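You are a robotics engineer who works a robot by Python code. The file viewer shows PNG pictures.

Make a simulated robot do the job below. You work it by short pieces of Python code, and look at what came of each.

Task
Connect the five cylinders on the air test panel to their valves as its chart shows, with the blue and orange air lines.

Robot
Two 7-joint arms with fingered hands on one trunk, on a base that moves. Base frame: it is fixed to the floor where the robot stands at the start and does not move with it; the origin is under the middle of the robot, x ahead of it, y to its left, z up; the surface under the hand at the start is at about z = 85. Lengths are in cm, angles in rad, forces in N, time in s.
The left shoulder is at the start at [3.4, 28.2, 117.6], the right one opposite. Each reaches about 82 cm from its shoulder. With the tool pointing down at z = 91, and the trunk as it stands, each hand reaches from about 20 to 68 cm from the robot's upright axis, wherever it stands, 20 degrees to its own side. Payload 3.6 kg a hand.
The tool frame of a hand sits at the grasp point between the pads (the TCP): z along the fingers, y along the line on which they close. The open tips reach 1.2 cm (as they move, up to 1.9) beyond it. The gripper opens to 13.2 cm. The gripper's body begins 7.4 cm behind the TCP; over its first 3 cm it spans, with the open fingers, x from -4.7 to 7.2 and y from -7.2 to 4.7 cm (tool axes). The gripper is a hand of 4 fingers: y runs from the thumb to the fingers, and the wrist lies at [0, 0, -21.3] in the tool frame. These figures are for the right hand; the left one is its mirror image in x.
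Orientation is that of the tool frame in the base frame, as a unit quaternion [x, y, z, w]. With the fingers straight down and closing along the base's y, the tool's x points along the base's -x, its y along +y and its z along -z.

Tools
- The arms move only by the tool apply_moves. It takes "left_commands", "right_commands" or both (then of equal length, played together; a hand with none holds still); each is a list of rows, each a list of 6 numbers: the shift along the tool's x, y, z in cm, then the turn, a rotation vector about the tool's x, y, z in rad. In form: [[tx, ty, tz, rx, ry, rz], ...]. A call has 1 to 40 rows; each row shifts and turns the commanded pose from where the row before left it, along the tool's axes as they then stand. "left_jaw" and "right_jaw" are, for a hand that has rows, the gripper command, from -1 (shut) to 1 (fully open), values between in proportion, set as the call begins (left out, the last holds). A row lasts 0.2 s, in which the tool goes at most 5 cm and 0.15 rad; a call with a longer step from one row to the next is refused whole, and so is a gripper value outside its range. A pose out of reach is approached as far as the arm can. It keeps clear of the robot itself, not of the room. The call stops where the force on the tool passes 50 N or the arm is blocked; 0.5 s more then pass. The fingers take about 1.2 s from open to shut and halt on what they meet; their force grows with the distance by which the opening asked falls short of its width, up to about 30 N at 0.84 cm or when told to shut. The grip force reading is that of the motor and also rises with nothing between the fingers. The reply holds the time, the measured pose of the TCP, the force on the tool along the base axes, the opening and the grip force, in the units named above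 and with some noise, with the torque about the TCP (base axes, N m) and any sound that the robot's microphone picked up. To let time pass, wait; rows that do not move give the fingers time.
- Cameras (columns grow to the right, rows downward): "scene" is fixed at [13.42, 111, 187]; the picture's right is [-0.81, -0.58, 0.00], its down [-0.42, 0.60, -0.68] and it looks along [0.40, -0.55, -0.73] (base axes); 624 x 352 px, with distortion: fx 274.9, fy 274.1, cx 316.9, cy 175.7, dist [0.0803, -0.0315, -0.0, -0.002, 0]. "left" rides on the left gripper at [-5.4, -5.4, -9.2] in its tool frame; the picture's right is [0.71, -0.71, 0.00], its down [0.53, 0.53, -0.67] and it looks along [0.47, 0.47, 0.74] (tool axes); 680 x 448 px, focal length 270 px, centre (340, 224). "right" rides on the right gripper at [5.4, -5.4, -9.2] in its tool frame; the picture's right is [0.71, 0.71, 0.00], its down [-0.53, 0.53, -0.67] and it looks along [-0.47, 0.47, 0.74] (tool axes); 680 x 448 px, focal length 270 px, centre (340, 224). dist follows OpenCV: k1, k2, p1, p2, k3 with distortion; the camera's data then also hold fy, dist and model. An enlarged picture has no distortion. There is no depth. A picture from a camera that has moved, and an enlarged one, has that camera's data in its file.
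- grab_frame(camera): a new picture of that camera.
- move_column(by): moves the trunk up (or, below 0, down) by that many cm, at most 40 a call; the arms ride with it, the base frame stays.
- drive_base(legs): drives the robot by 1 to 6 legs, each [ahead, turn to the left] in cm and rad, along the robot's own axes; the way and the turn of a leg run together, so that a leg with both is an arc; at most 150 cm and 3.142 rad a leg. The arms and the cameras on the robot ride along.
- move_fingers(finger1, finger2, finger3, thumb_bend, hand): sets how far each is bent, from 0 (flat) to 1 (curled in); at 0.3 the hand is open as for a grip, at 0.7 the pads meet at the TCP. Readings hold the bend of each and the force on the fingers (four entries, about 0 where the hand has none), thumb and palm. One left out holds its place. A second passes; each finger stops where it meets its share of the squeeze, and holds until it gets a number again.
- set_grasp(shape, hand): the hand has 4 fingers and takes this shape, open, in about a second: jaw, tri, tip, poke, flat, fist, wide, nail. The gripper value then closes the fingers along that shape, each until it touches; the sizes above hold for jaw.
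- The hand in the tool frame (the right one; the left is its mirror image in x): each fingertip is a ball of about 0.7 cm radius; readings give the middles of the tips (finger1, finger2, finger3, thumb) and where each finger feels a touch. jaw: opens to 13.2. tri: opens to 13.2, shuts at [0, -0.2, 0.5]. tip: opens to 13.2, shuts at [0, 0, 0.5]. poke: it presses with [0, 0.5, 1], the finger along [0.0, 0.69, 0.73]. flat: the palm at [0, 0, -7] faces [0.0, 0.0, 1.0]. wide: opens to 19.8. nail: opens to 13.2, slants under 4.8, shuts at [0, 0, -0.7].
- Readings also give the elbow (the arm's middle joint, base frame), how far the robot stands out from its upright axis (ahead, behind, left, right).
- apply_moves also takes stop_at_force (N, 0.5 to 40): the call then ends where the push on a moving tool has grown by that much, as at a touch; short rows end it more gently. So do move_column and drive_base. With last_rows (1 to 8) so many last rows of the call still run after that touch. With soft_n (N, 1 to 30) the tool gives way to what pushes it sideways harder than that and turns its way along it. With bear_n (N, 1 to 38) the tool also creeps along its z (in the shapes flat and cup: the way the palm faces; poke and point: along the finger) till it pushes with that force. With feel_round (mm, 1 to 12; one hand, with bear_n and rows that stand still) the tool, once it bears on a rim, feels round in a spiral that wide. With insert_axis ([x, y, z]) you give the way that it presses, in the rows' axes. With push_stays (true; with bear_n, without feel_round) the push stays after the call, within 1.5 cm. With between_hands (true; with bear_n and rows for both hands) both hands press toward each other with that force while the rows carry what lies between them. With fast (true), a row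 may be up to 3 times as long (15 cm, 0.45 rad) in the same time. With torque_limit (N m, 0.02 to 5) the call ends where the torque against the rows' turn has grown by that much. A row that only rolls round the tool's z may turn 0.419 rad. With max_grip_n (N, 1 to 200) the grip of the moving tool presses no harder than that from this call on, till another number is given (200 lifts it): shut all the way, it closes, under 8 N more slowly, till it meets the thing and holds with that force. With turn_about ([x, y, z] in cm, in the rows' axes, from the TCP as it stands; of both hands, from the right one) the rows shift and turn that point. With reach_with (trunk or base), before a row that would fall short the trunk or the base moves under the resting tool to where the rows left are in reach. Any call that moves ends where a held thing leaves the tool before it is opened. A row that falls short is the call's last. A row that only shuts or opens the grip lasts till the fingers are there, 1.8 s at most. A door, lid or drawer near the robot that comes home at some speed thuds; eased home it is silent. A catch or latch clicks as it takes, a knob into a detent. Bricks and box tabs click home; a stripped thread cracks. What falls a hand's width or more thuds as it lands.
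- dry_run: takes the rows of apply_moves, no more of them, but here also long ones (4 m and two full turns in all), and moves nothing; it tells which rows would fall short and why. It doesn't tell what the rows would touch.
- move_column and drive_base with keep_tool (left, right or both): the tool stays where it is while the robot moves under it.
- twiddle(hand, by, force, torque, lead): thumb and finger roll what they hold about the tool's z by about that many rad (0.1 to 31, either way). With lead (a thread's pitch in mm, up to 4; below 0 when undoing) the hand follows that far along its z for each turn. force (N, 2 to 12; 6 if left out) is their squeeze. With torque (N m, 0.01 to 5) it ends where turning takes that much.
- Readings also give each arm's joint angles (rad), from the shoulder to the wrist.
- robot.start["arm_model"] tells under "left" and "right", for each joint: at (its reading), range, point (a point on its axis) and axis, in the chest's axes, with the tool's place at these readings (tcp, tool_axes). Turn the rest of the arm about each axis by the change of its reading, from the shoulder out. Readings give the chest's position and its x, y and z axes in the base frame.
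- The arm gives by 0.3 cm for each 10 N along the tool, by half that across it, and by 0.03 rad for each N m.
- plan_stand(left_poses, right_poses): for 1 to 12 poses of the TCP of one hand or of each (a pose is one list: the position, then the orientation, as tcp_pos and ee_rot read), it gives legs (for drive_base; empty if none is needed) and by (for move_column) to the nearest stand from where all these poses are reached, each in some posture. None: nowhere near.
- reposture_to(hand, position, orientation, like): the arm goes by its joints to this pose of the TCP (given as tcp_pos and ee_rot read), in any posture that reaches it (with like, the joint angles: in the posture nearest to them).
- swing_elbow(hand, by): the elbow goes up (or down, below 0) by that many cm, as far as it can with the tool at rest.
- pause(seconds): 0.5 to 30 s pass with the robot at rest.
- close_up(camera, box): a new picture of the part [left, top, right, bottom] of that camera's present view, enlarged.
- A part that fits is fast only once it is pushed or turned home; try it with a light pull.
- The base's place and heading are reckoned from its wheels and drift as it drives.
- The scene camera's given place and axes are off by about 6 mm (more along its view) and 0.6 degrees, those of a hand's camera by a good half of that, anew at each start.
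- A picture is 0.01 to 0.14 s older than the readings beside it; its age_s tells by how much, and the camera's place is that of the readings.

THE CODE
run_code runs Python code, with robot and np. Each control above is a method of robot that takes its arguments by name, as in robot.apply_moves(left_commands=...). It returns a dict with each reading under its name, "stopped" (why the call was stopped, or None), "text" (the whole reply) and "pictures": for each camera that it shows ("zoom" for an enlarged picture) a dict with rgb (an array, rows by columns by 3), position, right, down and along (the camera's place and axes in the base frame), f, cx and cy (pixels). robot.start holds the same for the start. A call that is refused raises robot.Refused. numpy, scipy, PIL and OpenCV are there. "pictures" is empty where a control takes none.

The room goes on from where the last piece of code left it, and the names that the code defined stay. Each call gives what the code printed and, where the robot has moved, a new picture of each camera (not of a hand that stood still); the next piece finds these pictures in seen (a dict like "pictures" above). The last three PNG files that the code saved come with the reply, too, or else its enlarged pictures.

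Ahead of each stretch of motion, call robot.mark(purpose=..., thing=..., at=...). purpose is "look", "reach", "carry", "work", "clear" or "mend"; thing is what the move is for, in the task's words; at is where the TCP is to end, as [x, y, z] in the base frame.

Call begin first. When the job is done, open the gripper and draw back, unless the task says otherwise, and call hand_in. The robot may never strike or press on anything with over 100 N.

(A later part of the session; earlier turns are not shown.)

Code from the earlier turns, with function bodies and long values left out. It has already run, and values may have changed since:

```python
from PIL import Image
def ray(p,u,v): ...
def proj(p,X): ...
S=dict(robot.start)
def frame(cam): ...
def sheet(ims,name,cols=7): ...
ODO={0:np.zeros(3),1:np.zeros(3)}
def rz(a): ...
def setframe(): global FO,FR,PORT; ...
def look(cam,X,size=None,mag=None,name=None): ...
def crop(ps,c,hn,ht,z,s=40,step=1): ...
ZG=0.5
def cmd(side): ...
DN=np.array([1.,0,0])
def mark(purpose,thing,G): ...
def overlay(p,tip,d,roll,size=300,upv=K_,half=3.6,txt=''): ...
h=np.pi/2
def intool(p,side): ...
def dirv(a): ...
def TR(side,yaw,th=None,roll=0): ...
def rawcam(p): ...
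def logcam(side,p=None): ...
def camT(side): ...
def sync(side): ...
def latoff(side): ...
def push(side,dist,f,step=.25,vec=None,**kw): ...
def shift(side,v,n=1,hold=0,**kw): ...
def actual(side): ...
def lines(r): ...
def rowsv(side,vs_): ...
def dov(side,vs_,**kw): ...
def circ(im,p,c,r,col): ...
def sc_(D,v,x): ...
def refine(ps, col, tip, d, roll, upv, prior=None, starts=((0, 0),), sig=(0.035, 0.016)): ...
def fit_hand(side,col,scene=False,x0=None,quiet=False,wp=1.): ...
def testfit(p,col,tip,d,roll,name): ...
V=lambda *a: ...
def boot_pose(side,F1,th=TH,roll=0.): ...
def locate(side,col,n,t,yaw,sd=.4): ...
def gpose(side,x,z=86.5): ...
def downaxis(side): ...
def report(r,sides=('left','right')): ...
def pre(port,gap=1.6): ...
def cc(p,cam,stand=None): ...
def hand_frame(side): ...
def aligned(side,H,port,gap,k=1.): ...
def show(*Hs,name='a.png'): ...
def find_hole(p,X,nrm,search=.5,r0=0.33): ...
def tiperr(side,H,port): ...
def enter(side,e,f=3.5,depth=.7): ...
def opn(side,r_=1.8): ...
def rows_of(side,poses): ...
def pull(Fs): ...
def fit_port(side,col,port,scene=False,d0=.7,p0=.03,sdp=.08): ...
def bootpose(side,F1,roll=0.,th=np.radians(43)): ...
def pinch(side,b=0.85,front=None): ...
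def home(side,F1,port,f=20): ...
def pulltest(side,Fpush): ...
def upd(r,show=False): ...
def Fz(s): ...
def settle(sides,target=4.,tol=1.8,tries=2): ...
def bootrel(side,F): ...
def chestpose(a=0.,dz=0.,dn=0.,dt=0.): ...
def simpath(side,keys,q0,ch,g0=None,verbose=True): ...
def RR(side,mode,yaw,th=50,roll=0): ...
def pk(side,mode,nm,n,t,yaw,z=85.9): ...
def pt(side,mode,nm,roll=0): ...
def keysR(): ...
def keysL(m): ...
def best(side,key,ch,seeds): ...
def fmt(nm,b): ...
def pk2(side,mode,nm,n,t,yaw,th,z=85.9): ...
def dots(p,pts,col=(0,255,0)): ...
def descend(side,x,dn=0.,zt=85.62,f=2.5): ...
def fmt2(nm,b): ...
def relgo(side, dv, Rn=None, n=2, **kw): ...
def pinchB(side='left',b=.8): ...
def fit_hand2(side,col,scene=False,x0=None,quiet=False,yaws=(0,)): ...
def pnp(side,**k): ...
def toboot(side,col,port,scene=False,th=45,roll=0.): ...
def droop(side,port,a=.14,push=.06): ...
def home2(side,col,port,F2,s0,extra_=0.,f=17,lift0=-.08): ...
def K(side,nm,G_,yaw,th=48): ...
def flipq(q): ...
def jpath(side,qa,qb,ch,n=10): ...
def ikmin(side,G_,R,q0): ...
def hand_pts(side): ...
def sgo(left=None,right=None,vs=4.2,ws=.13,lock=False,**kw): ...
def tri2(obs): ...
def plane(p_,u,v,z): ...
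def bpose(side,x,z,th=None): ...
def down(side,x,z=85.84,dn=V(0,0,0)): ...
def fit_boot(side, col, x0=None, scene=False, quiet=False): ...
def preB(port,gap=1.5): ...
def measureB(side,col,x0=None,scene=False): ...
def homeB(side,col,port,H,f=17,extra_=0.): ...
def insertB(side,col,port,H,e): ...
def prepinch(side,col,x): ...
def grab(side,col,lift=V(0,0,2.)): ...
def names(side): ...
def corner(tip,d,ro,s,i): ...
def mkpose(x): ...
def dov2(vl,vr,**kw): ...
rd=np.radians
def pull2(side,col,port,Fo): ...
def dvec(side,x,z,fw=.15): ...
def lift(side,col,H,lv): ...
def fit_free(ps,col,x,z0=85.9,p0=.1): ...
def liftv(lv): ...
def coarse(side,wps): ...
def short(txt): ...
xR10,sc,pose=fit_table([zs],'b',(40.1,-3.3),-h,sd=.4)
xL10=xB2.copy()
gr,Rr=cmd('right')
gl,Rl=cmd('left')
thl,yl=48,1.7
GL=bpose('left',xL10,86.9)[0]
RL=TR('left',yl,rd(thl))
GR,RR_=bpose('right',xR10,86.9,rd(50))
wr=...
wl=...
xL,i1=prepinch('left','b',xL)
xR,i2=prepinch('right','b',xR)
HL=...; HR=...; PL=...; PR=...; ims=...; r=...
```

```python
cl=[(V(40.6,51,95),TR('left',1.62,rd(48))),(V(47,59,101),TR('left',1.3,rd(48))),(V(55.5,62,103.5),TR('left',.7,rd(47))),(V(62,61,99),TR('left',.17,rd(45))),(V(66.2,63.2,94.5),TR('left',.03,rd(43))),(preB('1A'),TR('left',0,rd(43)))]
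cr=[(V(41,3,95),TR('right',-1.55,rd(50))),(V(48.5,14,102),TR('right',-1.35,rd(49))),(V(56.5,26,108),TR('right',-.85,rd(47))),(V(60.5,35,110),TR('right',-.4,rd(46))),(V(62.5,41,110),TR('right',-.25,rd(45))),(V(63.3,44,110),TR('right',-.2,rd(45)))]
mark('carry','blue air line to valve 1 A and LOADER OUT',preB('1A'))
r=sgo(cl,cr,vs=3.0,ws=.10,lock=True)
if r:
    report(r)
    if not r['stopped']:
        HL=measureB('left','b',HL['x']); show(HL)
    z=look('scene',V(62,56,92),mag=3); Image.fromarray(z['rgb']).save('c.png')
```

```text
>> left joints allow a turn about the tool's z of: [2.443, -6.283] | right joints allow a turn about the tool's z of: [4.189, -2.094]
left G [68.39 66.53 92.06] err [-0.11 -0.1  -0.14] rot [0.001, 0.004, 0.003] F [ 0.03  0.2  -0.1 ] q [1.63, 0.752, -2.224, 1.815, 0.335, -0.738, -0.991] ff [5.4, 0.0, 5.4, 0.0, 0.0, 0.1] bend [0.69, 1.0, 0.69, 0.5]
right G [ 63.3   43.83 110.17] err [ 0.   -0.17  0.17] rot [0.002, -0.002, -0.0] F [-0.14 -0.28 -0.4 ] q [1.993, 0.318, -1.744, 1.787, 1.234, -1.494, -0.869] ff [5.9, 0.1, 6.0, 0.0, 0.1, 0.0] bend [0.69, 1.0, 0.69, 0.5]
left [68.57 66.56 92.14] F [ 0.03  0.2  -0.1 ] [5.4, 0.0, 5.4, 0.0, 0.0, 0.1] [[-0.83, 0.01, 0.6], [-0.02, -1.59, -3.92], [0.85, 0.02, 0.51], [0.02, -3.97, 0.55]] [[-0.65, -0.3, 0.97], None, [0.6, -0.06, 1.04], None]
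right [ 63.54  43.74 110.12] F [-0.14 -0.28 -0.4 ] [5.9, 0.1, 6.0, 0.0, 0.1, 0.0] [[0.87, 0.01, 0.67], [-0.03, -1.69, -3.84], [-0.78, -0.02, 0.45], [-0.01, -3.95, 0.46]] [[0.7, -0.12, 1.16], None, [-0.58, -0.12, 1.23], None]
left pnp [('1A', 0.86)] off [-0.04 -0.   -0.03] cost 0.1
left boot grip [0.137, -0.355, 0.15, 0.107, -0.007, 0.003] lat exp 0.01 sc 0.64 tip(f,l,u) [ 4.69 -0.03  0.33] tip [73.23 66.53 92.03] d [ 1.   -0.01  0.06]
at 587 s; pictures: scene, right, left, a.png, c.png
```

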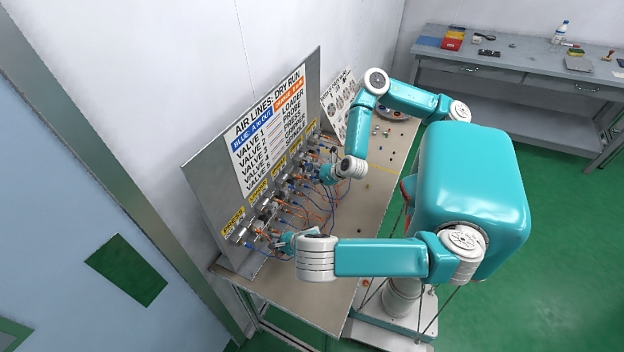

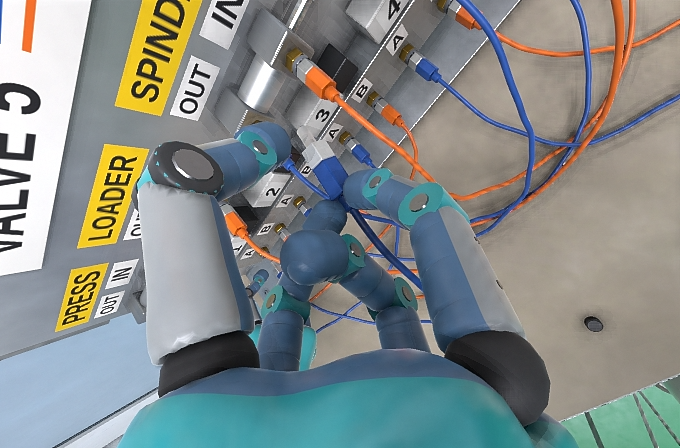

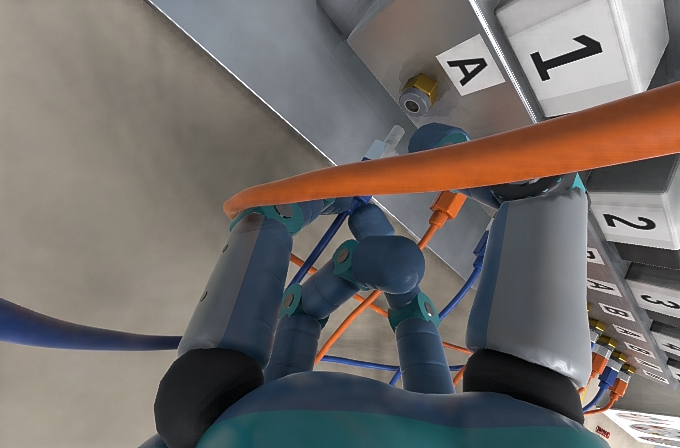

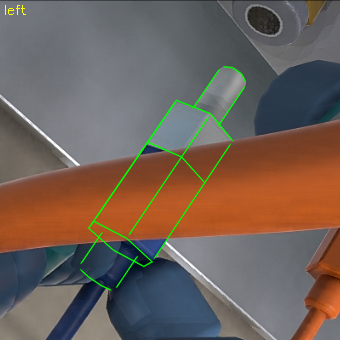

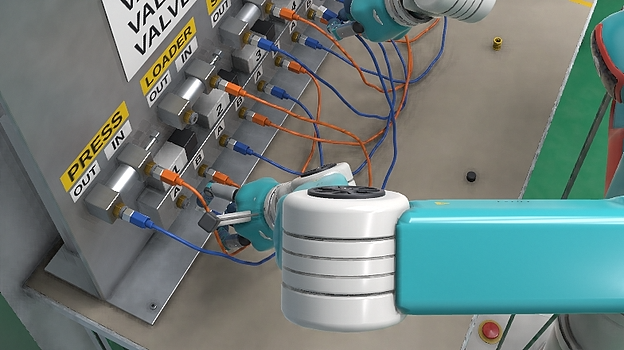

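```python
aL=aligned('left',HL,'1A',.4,k=.8)
r=sgo([aL],None,vs=1.2,ws=.05)
HL=measureB('left','b',HL['x']); HLs=measureB('left','b',HL['x'],scene=True); show(HL,HLs)
eL=tiperr('left',HL,'1A'); eLs=tiperr('left',HLs,'1A'); print(eL,eLs)
```

```text
>> left joints allow a turn about the tool's z of: [2.443, -6.109]
left G [69.33 66.7  92.48] err [-0.12  0.06  0.08] rot [-0.002, -0.004, -0.006] F [ 1.28  0.41 -0.2 ] q [1.655, 0.74, -2.227, 1.763, 0.445, -0.663, -1.07] ff [5.5, 0.0, 5.4, 0.0, 0.1, 0.1] bend [0.69, 1.0, 0.69, 0.5]
left pnp [('1A', 0.76)] off [-0.    0.01 -0.01] cost 0.0
left boot grip [0.131, -0.334, 0.152, -0.011, 0.005, -0.052] lat exp 0.00 sc 0.99 tip(f,l,u) [ 4.68 -0.03  0.36] tip [74.14 66.62 92.14] d [1.   0.01 0.02]
left pnp [('1A', 0.76)] off [-0.    0.01 -0.01] cost 0.0
left boot grip [0.144, -0.37, 0.156, 0.105, -0.005, -0.009] lat exp 0.00 sc 1.29 tip(f,l,u) [ 4.69 -0.03  0.35] tip [74.15 66.61 92.12] d [ 1.   -0.    0.02]
[ 0.36  0.02 -0.08] [ 0.35  0.02 -0.06]
at 588 s; pictures: scene, left, a.png
```

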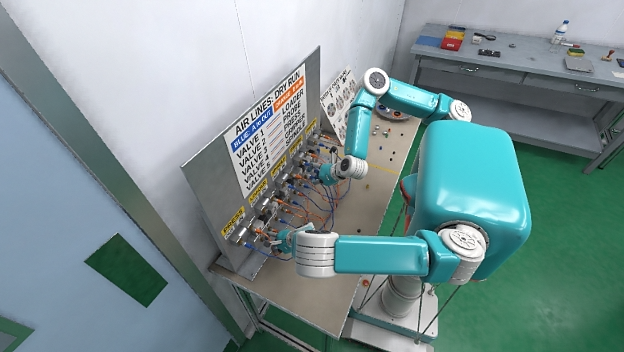

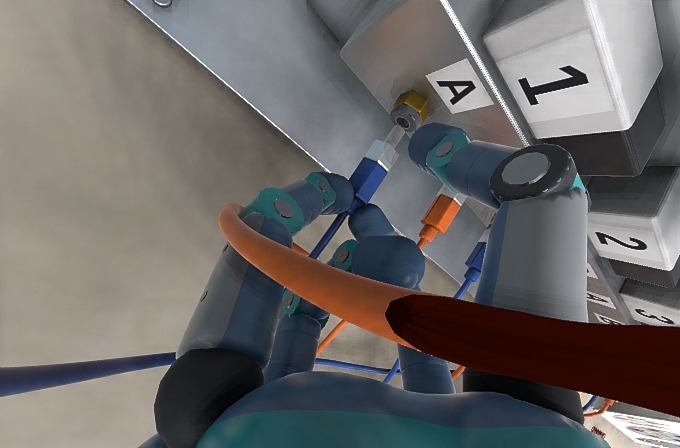

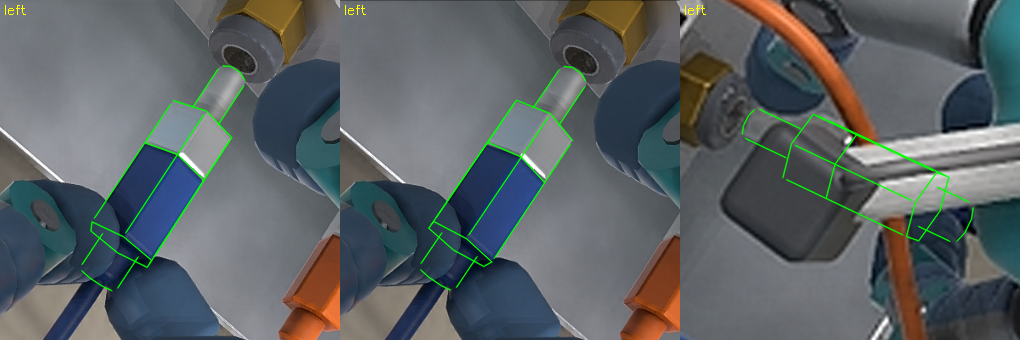

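```python
H2L=insertB('left','b','1A',HL,.5*(eL+eLs)); ims=[H2L]
if H2L['dep']>.2:
    r,FoL,F3=homeB('left','b','1A',H2L,f=20,extra_=.1); ims.append(F3)
    if 'snap' in r['text']:
        fp,F4=pull2('left','b','1A',FoL*.8); ims.append(F4)
show(*ims)
```

```text
left moved [ 0.76 -0.07  0.05] F [0.36 0.35 0.2 ] ff [6.5, 0.1, 5.8, 0.0, 0.0, 0.0] | stopped in row 6 (left hand): the force on the tool changed by as much as was asked; the commanded pose now lies on the row's line, as far along as th
  depth by travel 0.41 [[-0.58, -0.15, 0.94], [0.62, -0.08, 1.01]]
left pnp: no holes
left boot grip [0.084, -0.357, 0.116, 0.101, -0.01, -0.003] lat exp -0.02 sc 0.86 tip(f,l,u) [ 4.65 -0.05  0.17] tip [74.86 66.53 92.02] d [ 1.   -0.01 -0.02]
tip rel. port [ 0.36 -0.1  -0.04]
left moved [ 0.85  0.07 -0.21] F [-2.83  0.02  1.4 ] ff [8.0, 0.0, 6.7, 0.0, 0.0, 0.0] | stopped in row 8 (left hand): the force on the tool changed by as much as was asked; the commanded pose now lies on the row's line, as far along as th
   [[-0.62, -0.33, 1.03], [0.77, -0.21, 1.07]] [[-0.81, 0.01, 0.51], [0.85, 0.02, 0.51]]
left pnp: no holes
1A depth 1.12 pitch 0.078 yaw 0.028 roll -0.01 off [0.01 0.07] sc 0.83 boot [-3.36 -0.12 -0.29]
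at 592 s; pictures: scene, left, a.png
```

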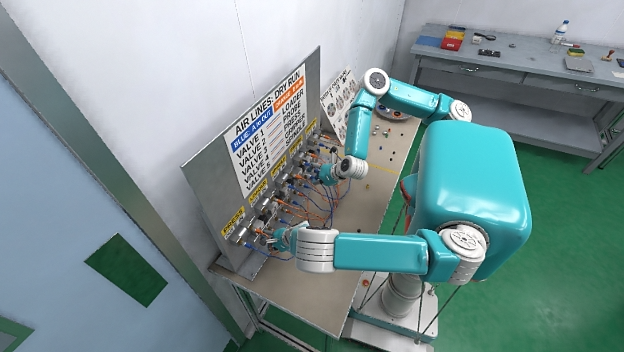

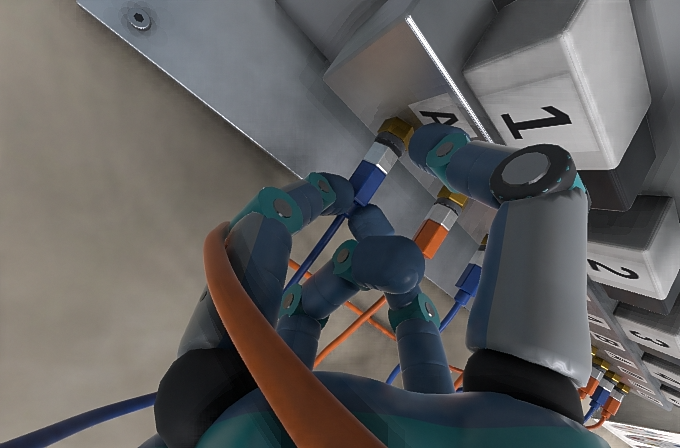

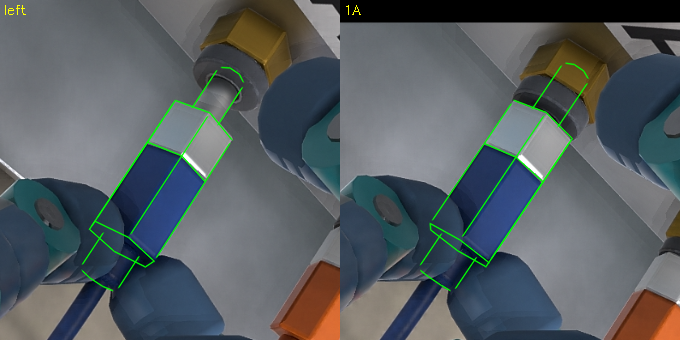

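```python
print(r['text'][:1500])
p=look('left',PORT['1A']-DN*1.0,4.5); Image.fromarray(p['rgb']).resize((1020,672)).save('a.png')
zs=look('scene',V(71,69,99),mag=6); Image.fromarray(zs['rgb']).resize((1248,704)).save('b.png')
print(actual('left')[0],cc(frame('left'),'left')['position'])
```

```text
clock: 592.0
left_tcp_pos: [59.77, 76.83, 92.58]
left_ee_rot: [0.712, -0.613, 0.222, -0.261]
left_contact_force: [-2.8, -0.4, 1.4]
left_wrist_torque: [0.02, -0.04, 0.04]
left_grip_width: 2.53
left_grip_force: 7.5
left_shape: fingers
left_bend: [0.69, 1.0, 0.69, 0.5]
left_finger forces: [8.0, 0.0, 6.7, 0.0, 0.0, 0.0]
left_fingertips: [[-0.81, 0.01, 0.51], [-0.02, -1.59, -3.92], [0.85, 0.02, 0.51], [0.02, -3.97, 0.55]]
left_touch: [[-0.62, -0.33, 1.03], -, [0.77, -0.21, 1.07], -]
left_joint angles: [1.658, 0.703, -2.238, 1.684, 0.496, -0.611, -1.101]
left_elbow: [32.16, 86.39, 131.56]
right_tcp_pos: [55.48, 53.45, 110.35]
right_ee_rot: [-0.635, 0.671, -0.277, 0.265]
right_contact_force: [-0.1, -0.1, -0.7]
right_wrist_torque: [0.01, -0.01, -0.03]
right_grip_width: 2.55
right_grip_force: 5.7
right_shape: fingers
right_bend: [0.69, 1.0, 0.69, 0.5]
right_finger forces: [6.0, 0.1, 5.9, 0.1, 0.0, 0.1]
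right_fingertips: [[0.87, 0.01, 0.67], [-0.03, -1.69, -3.84], [-0.78, -0.02, 0.45], [-0.01, -3.95, 0.46]]
right_touch: [[0.71, -0.16, 1.15], -, [-0.59, -0.1, 1.18], -]
right_joint angles: [1.988, 0.312, -1.747, 1.784, 1.229, -1.492, -0.866]
right_elbow: [48.36, 30.14, 139.48]
left joints allow a turn about the tool's z of: [2.443, -6.109]
trunk travel left (down, up): [-53.6, 14.0]
robot x, y, heading: [10.85, 40.65, 0.3]
stands out: [61.7, 26.0, 44.5, 34.5]
chest position: [11.06, 40.86, 125.84]
chest axes: [[0.9555, 0.2949, -0.0056], [-0.2949, 0.9555, -0.0001], [0.0053, 0.0018, 1.0]]

[71.07 66.64 92.26] [ 68.94  72.22 102.72]
at 592 s; pictures: a.png, b.png
```

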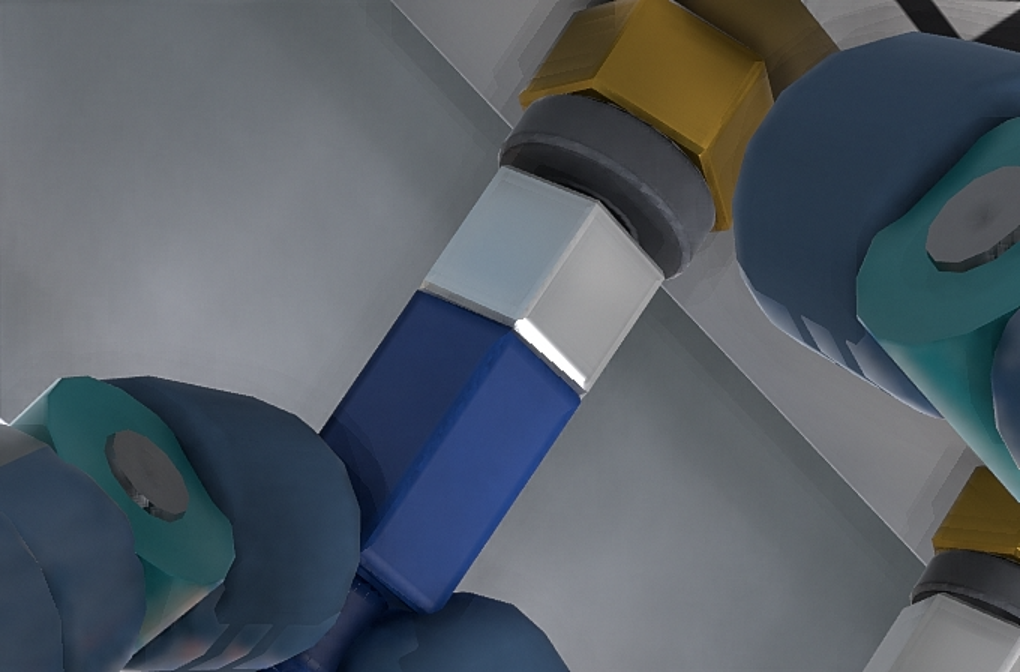

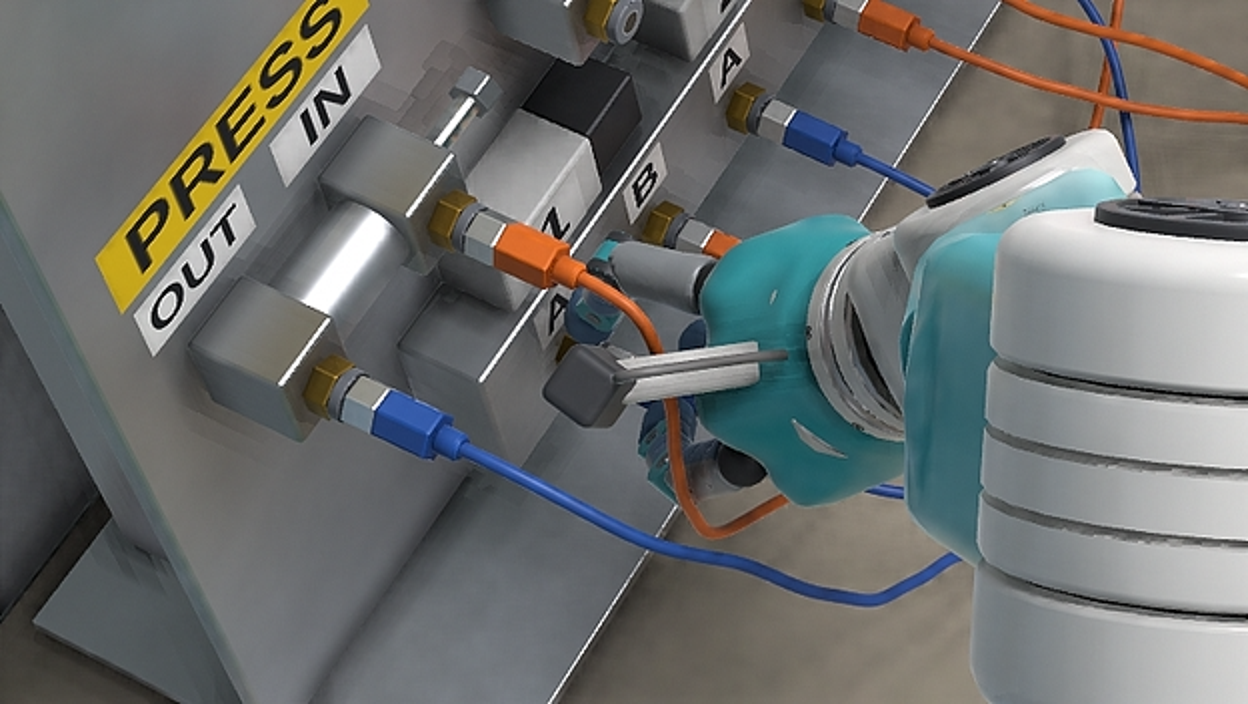

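```python
mark('work','blue air line plug into valve 1 A (push home)',cmd('left')[0]+V(.3,0,.25))
r,FoL,mv=dov('left',[V(0,.1,.22),V(.25,0,.03),V(.22,0,0),V(.2,0,0),V(.18,0,0),V(.15,0,0)],stop_at_force=22)
print([l for l in r['text'].split('\n') if 'heard' in l or 'stopped' in l],r.get('left_touch'))
F3=fit_port('left','b','1A',d0=1.15,p0=0,sdp=.04); show(F3)
p=look('left',PORT['1A']-DN*1.0,4.5); Image.fromarray(p['rgb']).resize((1020,672)).save('b.png')
```

```text
left moved [0.29 0.07 0.29] F [-15.15  -0.55   0.5 ] ff [12.3, 0.0, 10.9, 0.0, 0.1, 0.1] | heard: snap
['heard: snap'] [[-0.6, -0.16, 0.97], None, [0.7, -0.08, 1.0], None]
1A depth 1.27 pitch -0.003 yaw 0.003 roll 0.10 off [0.02 0.01] sc 0.79 boot [-3.23  0.01  0.03]
at 594 s; pictures: scene, a.png, b.png
```

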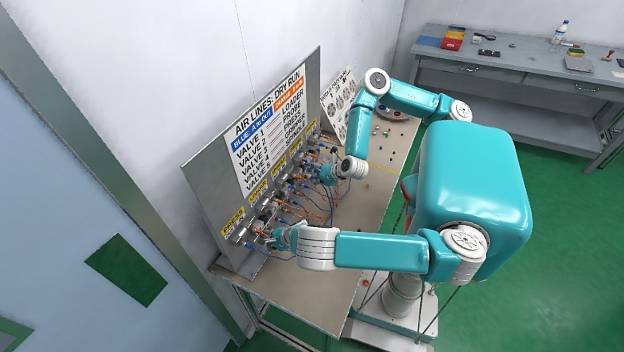

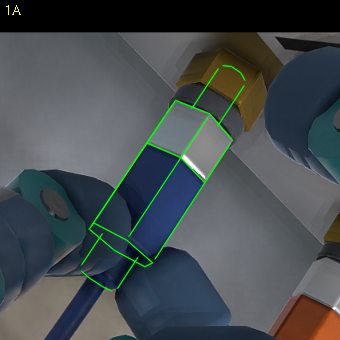

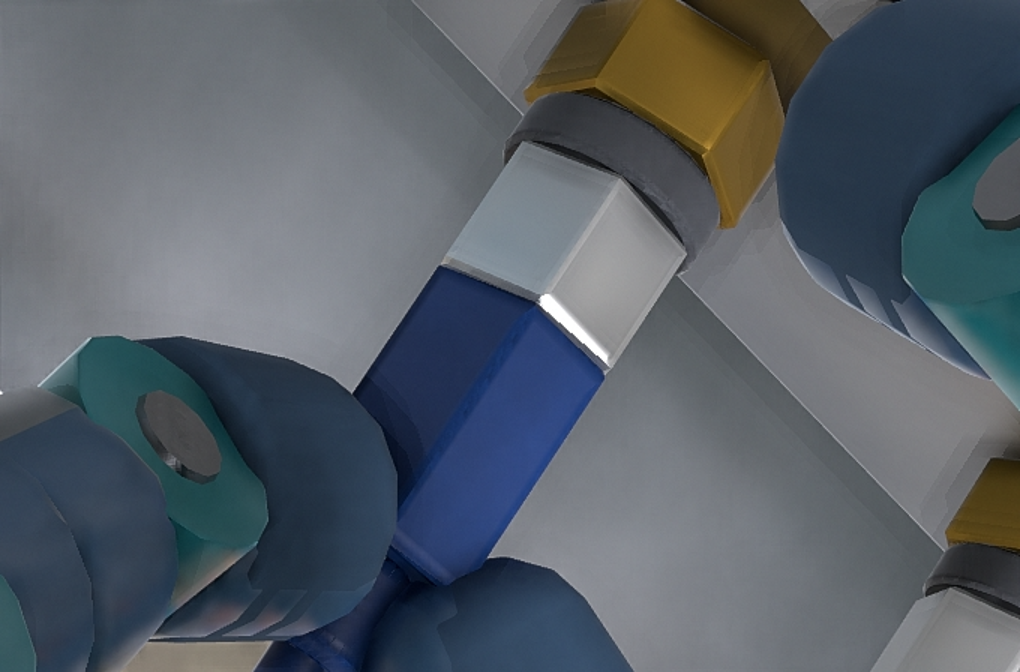

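```python
fp,F4=pull2('left','b','1A',FoL*.8); show(F4)
if F4['depth']>1.15:
    mark('clear','blue air line of valve 1, left plug',V(51,77,100)); opn('left',1.45); sync('left'); gl,Rl=cmd('left')
    wl=[(gl+V(-2.2,-1.0,3.0),Rl),(V(63,63.5,98.5),TR('left',.12,rd(42))),(V(56,68,100),TR('left',.55,rd(44))),(V(51,77,100),TR('left',1.1,rd(45)))]
    r=sgo(wl,None,vs=3.0,ws=.12)
    if r: report(r)
    z=look('scene',V(64,60,94),mag=3.5); Image.fromarray(z['rgb']).resize((1248,704)).save('c.png')
```

```text
left moved [-0.28 -0.08 -0.16] F [ 0.5  -0.28  1.56] ff [5.7, 0.0, 5.5, 0.1, 0.0, 0.0] | 
left pnp: no holes
1A depth 1.17 pitch 0.013 yaw 0.000 roll -0.00 off [-0.01 -0.04] sc 0.83 boot [-3.33 -0.01 -0.09]
  >> left joints allow a turn about the tool's z of: [2.967, -3.665]
left G [50.92 76.83 99.9 ] err [-0.08 -0.17 -0.1 ] rot [0.0, -0.001, 0.003] F [-0.04  0.41  0.2 ] q [1.709, 0.911, -2.105, 2.299, 0.972, -1.597, -0.333] ff [0.1, 0.1, 0.0, 0.0, 0.0, 0.0] bend [0.65, 1.0, 0.65, 0.5]
left [50.85 76.83 99.98] F [-0.04  0.41  0.2 ] [0.1, 0.1, 0.0, 0.0, 0.0, 0.0] [[-1.5, 0.01, 0.45], [-0.02, -1.59, -3.92], [1.52, 0.0, 0.48], [0.02, -4.04, 0.58]] None
right [ 63.6   43.83 109.98] F [ 0.02 -0.51 -0.3 ] [5.9, 0.0, 6.0, 0.0, 0.0, 0.0] [[0.87, 0.01, 0.67], [-0.03, -1.69, -3.84], [-0.78, -0.02, 0.45], [-0.01, -3.95, 0.46]] [[0.68, -0.12, 1.15], None, [-0.6, -0.08, 1.17], None]
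at 599 s; pictures: scene, left, a.png, c.png
```

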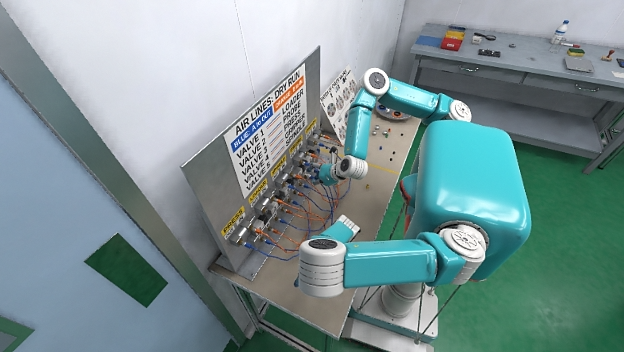

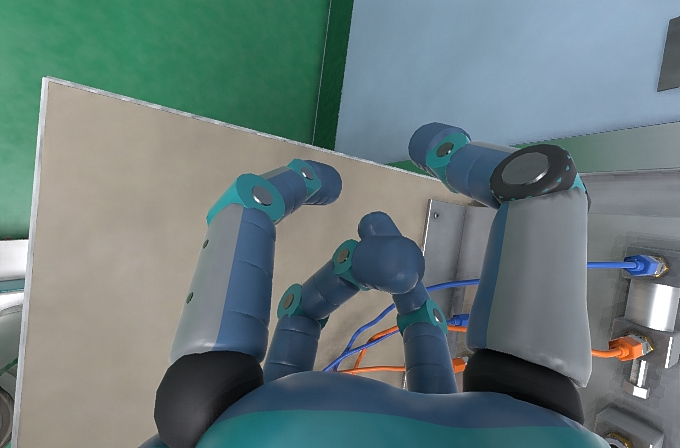

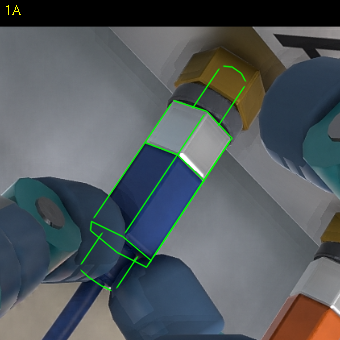

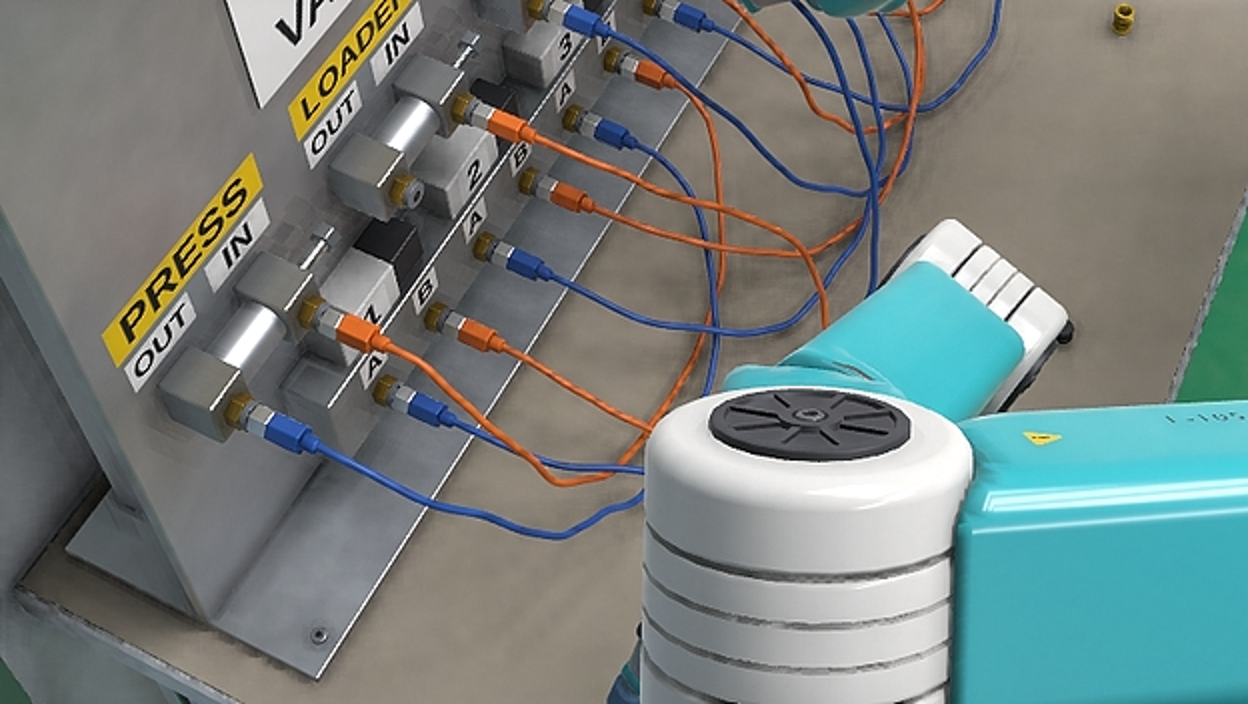

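```python
B0=V(21,38.6,0); mark('carry','blue air line plug to LOADER OUT',rz(.3)@(cmd('right')[0]-B0)+B0)
r=upd(robot.drive_base(legs=[[0,.3]])); print(r['stopped'],r['robot x, y, heading'],lines(r)[:200])
ODO[4]=ODO[3].copy(); CUR=4; setframe(); sync('left'); sync('right'); report(r)
p=cc(frame('right'),'right'); print(proj(p,PORT['LoO']),proj(p,PORT['LoI']-DN*2.25))
gr,Rr=cmd('right')
wr=[(V(63,60.5,108.5),TR('right',.03,rd(44))),(preB('LoO'),TR('right',0,rd(43)))]
print(short(robot.dry_run(right_commands=coarse('right',wr+[(preB('LoO')+V(3.5,0,.3),TR('right',0,rd(38))),(preB('LoO')+V(3.5,0,.3),TR('right',0,rd(48)))]))['text']))
try: pnp('right')
except Exception as e: print(e)
```

```text
stopped in leg 1: the held thing left the tool; the commanded pose is now the measured one [11.33, 39.97, 0.523] heard: thud | stopped in leg 1: the held thing left the tool; the commanded pose is now the measured one
left [41.46 82.5  99.85] F [ 0.27  0.46 -0.8 ] [0.1, 0.1, 0.1, 0.0, 0.0, 0.0] [[-1.5, 0.01, 0.45], [-0.02, -1.59, -3.92], [1.52, 0.0, 0.48], [0.02, -4.04, 0.58]] None
right [ 61.1   53.44 109.96] F [-0.21  0.64  0.6 ] [0.0, 0.0, 0.0, 0.1, 0.0, 0.0] [[0.48, 0.0, 0.28], [-0.03, -1.69, -3.84], [-0.33, 0.04, 0.33], [-0.01, -3.95, 0.46]] None
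[230.81 121.5 ] [285.44  90.07]
ok
right pnp: no holes
at 601 s; pictures: scene, right, left
```

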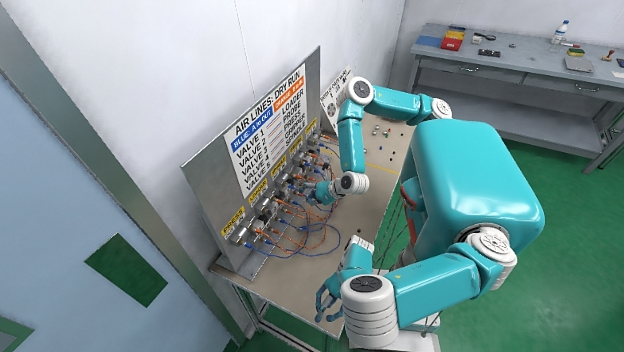

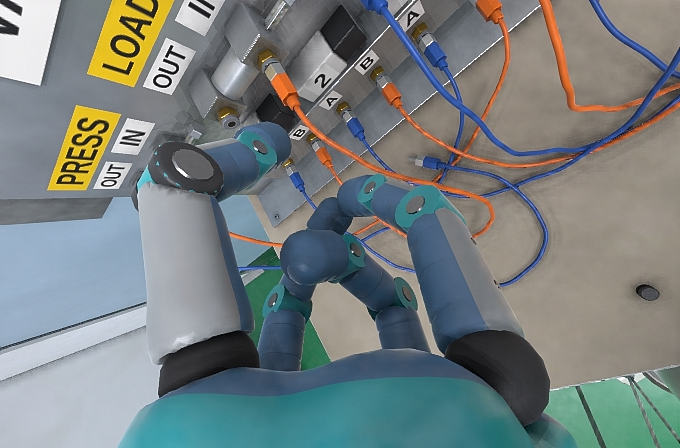

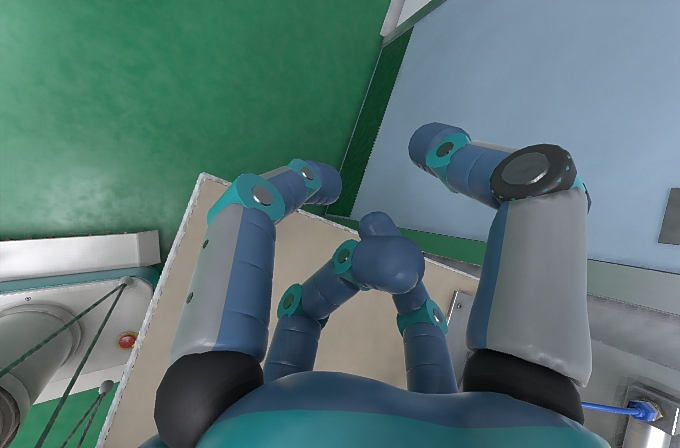

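```python
p=cc(frame('right'),'right'); c=plane(p,428,163,85.8); c2=plane(p,415,161,85.7); c3=plane(p,443,166,85.7); yw=np.arctan2(*(c2-c3)[[1,0]]); print(c,yw)
pr_=look('right',c,8); zs=look('scene',c,mag=6)
tip,d,ro,ims=fit_free([pr_,zs],'b',[c[0],c[1],yw],85.8,0.); sheet(ims,'a.png')
Image.fromarray(zs['rgb']).resize((1248,704)).save('b.png')
Image.fromarray(crop([look('right',V(60,54,85.5),30)],(60,54),13,14,85.3,s=34,step=1)).save('c.png')
print(plane(p,648,292,85.9))
```

```text
[65.29 52.53 85.8 ] 0.7545260917070608
tip [67.33 54.22 85.24] d [ 0.74  0.65 -0.17] yaw 0.72 roll 0.51 boot [63.94 51.21 86.04] sc 1.41
[43.44 42.8  85.9 ]
at 601 s; pictures: a.png, b.png, c.png
```

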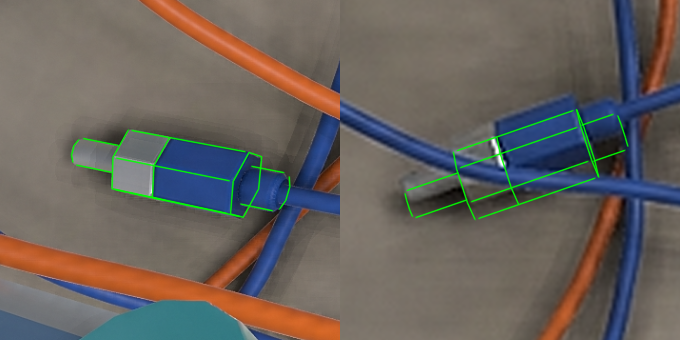

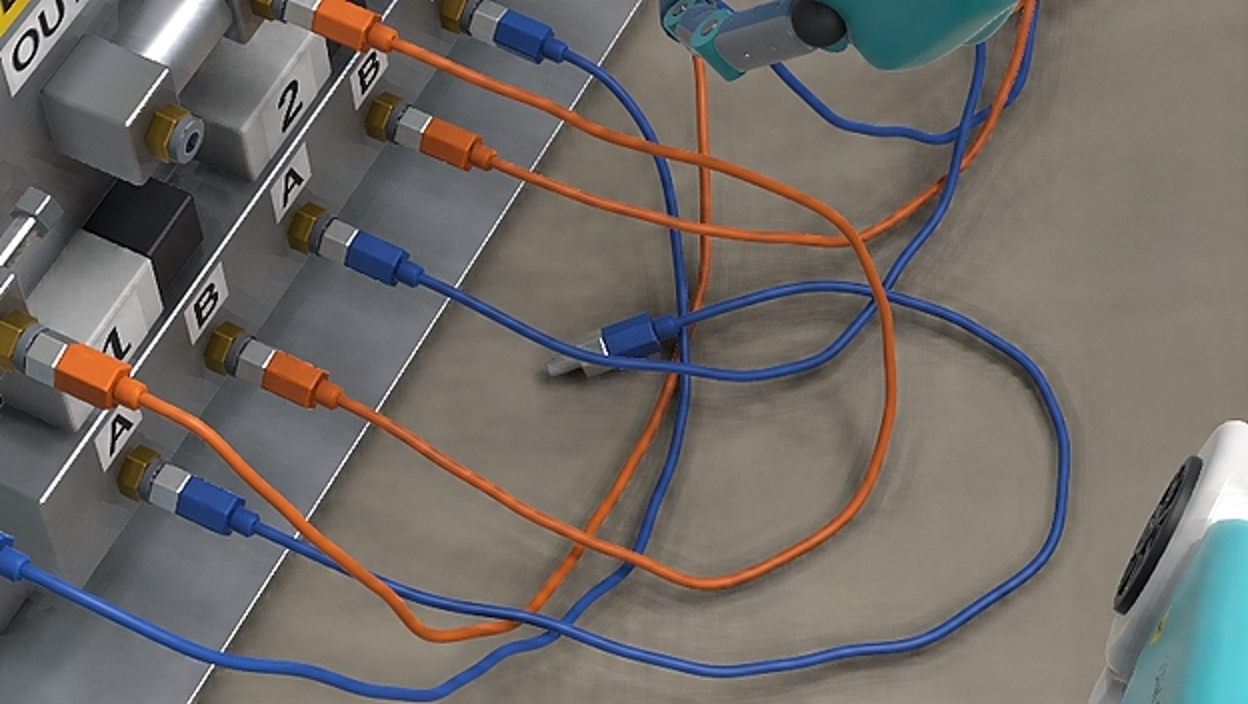

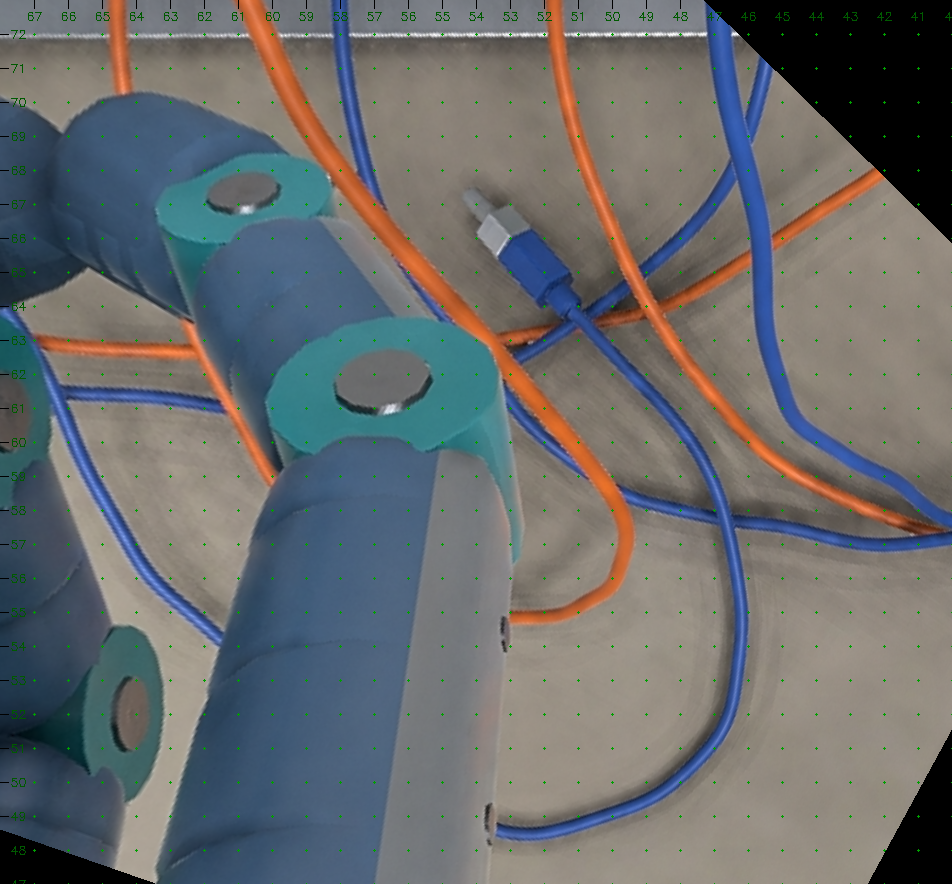

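```python
pR=cc(frame('right'),'right')
def dens(pts,n=20):
    pts=np.array(pts,float); return np.concatenate([np.linspace(a,b,n,endpoint=False) for a,b in zip(pts[:-1],pts[1:])]+[pts[-1:]])
def tri_line(ps_,A,pb,B,sa=2):
    out=[]; RB=[ray(pb,*b) for b in dens(B)]
    for a in A:
        o,d=ray(ps_,a[0]/sa,a[1]/sa); best_=None
        for o2,d2 in RB:
            M=np.array([d,-d2]).T; s_=np.linalg.lstsq(M,o2-o,rcond=None)[0]; e=np.linalg.norm(o+d*s_[0]-o2-d2*s_[1]); X=o+d*s_[0]
            if X[2]>84.5 and (best_ is None or e<best_[0]): best_=(e,X)
        out.append(np.r_[best_[1],best_[0]])
    return np.round(out,1).tolist()
print('V1B up',tri_line(zs,[(392,42),(470,72),(550,108),(620,138),(700,158),(780,183),(840,218),(875,280),(890,370)],pR,[(297,108),(312,128),(340,148),(380,170),(430,184),(475,197),(491,210),(488,228),(475,236)]))
print('V2B low',tri_line(zs,[(492,160),(580,195),(660,222),(740,236),(830,243),(870,235)],pR,[(400,108),(418,128),(450,148),(500,163),(540,165),(580,157)]))
print('V2A low',tri_line(zs,[(420,278),(500,322),(580,354),(660,369),(740,377),(820,360),(870,305)],pR,[(362,138),(380,160),(400,176),(425,186),(450,192),(480,196),(520,184),(570,165)]))
z6=look('scene',V(65.5,52.7,85.9),mag=6); r6=look('right',V(65.5,52.7,85.9),7)
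a=z6['rgb']; cy,cx=a.shape[0]//2,a.shape[1]//2
Image.fromarray(a[cy-50:cy+50,cx-70:cx+70]).resize((1120,800),Image.BICUBIC).save('a.png'); Image.fromarray(r6['rgb']).save('b.png'); print(cx,cy,r6['rgb'].shape)
```

```text
V1B up [[70.9, 55.6, 104.5, 0.3], [68.3, 55.3, 104.1, 0.0], [66.0, 54.6, 102.6, 0.1], [64.0, 53.7, 101.1, 0.1], [62.0, 52.2, 99.3, 0.0], [59.9, 50.6, 97.1, 0.0], [58.1, 49.6, 94.8, 0.0], [56.8, 49.5, 91.9, 0.0], [55.3, 51.4, 90.0, 0.0]]
V2B low [[70.9, 51.0, 92.2, 0.4], [67.6, 50.6, 91.6, 0.1], [65.1, 49.6, 90.3, 0.0], [62.7, 48.1, 88.8, 0.0], [60.2, 46.0, 87.1, 0.0], [59.2, 44.7, 86.6, 0.1]]
V2A low [[70.8, 56.2, 91.9, 0.0], [67.9, 56.0, 91.0, 0.1], [65.2, 55.4, 89.8, 0.1], [62.9, 54.0, 88.4, 0.1], [60.7, 52.1, 86.8, 0.0], [58.7, 49.9, 86.0, 0.0], [58.0, 47.3, 86.4, 0.0]]
312 175 (448, 680, 3)
at 601 s; pictures: a.png, b.png
```

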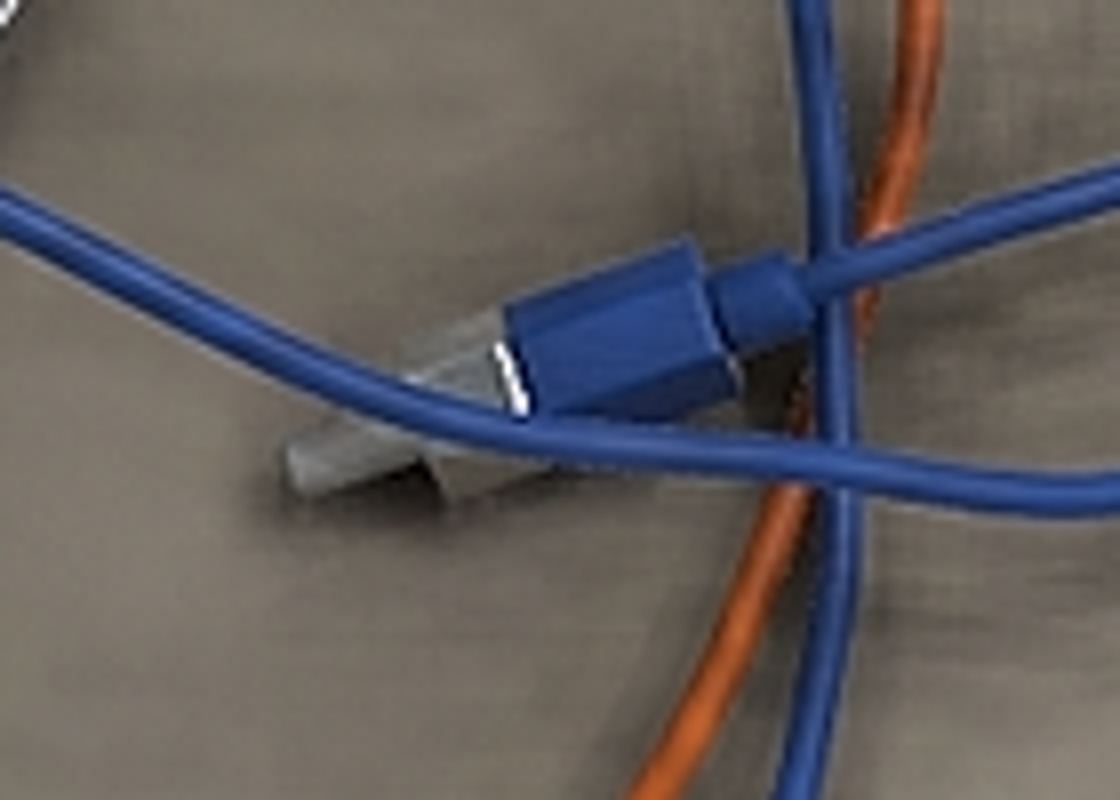

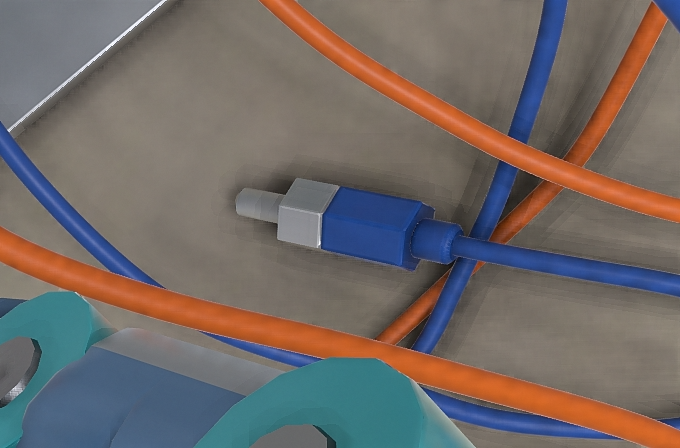

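```python
def sp(u,v): return (cx-70+(u+.5)/8-.5,cy-50+(v+.5)/8-.5)
Tp=tri2([(z6,*sp(292,472)),(r6,238,202)]); Be=tri2([(z6,*sp(803,288)),(r6,456,245)]); d=(Tp-Be)/np.linalg.norm(Tp-Be); print(Tp,Be,np.linalg.norm(Tp-Be),d,np.arctan2(d[1],d[0]))
BL=Be+.24*d; yL=np.arctan2(d[1],d[0]); print('boot',BL)
HOS={'1Bup':[[70.9,55.6,104.5],[68.3,55.3,104.1],[66,54.6,102.6],[64,53.7,101.1],[62,52.2,99.3],[59.9,50.6,97.1],[58.1,49.6,94.8],[56.8,49.5,91.9],[55.3,51.4,90],[54.8,55,87.5]],
'2Blow':[[70.9,51,92.2],[67.6,50.6,91.6],[65.1,49.6,90.3],[62.7,48.1,88.8],[60.2,46,87.1],[59.2,44.7,86.6]],
'2Alow':[[70.8,56.2,91.9],[67.9,56,91],[65.2,55.4,89.8],[62.9,54,88.4],[60.7,52.1,86.8],[58.7,49.9,86],[58,47.3,86.4]],
'5Aup':[[70.9,47.4,104.6],[68,47,103.8],[65,46,101],[62,44,96],[59.5,42,90]]}
R=TR('right',yL,rd(42))
for k,v in HOS.items():
    print(k,np.round((np.array(v)-BL)@R+V(0,0,ZG),1).tolist())
```

```text
[67.29 54.2  85.78] [63.75 51.05 86.72] 4.834368339340434 [ 0.73  0.65 -0.19] 0.7273012735574094
boot [63.92 51.21 86.67]
1Bup [[1.4, -18.0, -7.3], [-0.1, -16.1, -8.4], [-1.2, -13.5, -8.8], [-1.8, -10.9, -9.1], [-2.0, -7.9, -9.4], [-2.2, -4.4, -9.5], [-2.7, -1.4, -9.2], [-3.5, 1.3, -7.7], [-5.9, 2.5, -6.2], [-8.9, 2.6, -3.0]]
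2Blow [[4.8, -7.5, -0.2], [2.9, -5.0, -1.6], [2.0, -2.3, -2.3], [1.5, 0.8, -3.1], [1.4, 4.4, -4.0], [1.7, 5.9, -4.7]]
2Alow [[0.8, -9.8, 2.3], [-0.9, -7.5, 1.4], [-2.3, -4.9, 0.7], [-2.8, -2.0, -0.1], [-2.8, 1.3, -0.8], [-2.5, 4.0, -2.2], [-1.0, 5.4, -4.0]]
5Aup [[7.5, -14.0, -11.0], [5.9, -11.6, -12.1], [4.6, -7.6, -11.9], [4.1, -1.6, -10.6], [3.9, 4.8, -8.3]]
at 601 s; pictures: none, as the robot has not moved
```

```python
rt=dirv(yL-h); RB_=TR('right',yL,rd(42))
def atz(off,z): q=BL+off*rt; return V(q[0],q[1],z)
wr=[(atz(1.3,105),TR('right',yL*.85,rd(42))),(atz(1.3,97.5),RB_),(atz(-.35,92.5),RB_),(atz(-.25,88.3),RB_)]
post=[(atz(0,86.6),RB_),(atz(0,92),RB_),(V(60,47.5,101),TR('right',.5,rd(43))),(V(57,52,108),TR('right',.25,rd(44))),(V(59,61,108),TR('right',.05,rd(44))),(preB('LoO'),TR('right',0,rd(44))),(preB('LoO')+V(3.5,0,.3),TR('right',0,rd(44)))]
res=short(robot.dry_run(right_commands=coarse('right',wr+post))['text']); print(res)
if res=='ok':
    mark('mend','blue air line for valve 1, fallen right plug',BL)
    opn('right',1.3); sync('right')
    r=sgo(None,wr,vs=2.4,ws=.12)
    if r:
        report(r,('right',)); c=BL+2.3*d; pr_=look('right',c,7); zs=look('scene',c,mag=6)
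        tip,d2,ro,ims=fit_free([pr_],'b',[c[0],c[1],yL],c[2],-.19); sheet(ims+[overlay(zs,tip,d2,ro,size=340)],'a.png')
        Image.fromarray(look('scene',V(62,50,92),mag=6)['rgb']).resize((1248,704)).save('b.png')
```

```text
ok
  >> right joints allow a turn about the tool's z of: [4.712, -1.571]
right G [63.74 51.26 88.23] err [-0.02 -0.13 -0.07] rot [-0.007, -0.006, -0.007] F [ 0.52 -1.9   0.4 ] q [1.471, 0.436, -1.997, 1.768, 0.387, -0.96, -1.166] ff [0.1, 0.0, 0.0, 0.1, 0.0, 0.0] bend [0.66, 1.0, 0.66, 0.5]
right [63.9  51.42 88.3 ] F [ 0.52 -1.9   0.4 ] [0.1, 0.0, 0.0, 0.1, 0.0, 0.0] [[1.32, -0.02, 0.53], [-0.03, -1.69, -3.84], [-1.33, -0.03, 0.49], [-0.01, -3.95, 0.46]] None
tip [67.57 54.17 85.64] d [ 0.75  0.65 -0.14] yaw 0.71 roll -0.33 boot [64.12 51.19 86.3 ] sc 0.86
at 606 s; pictures: scene, right, a.png, b.png
```

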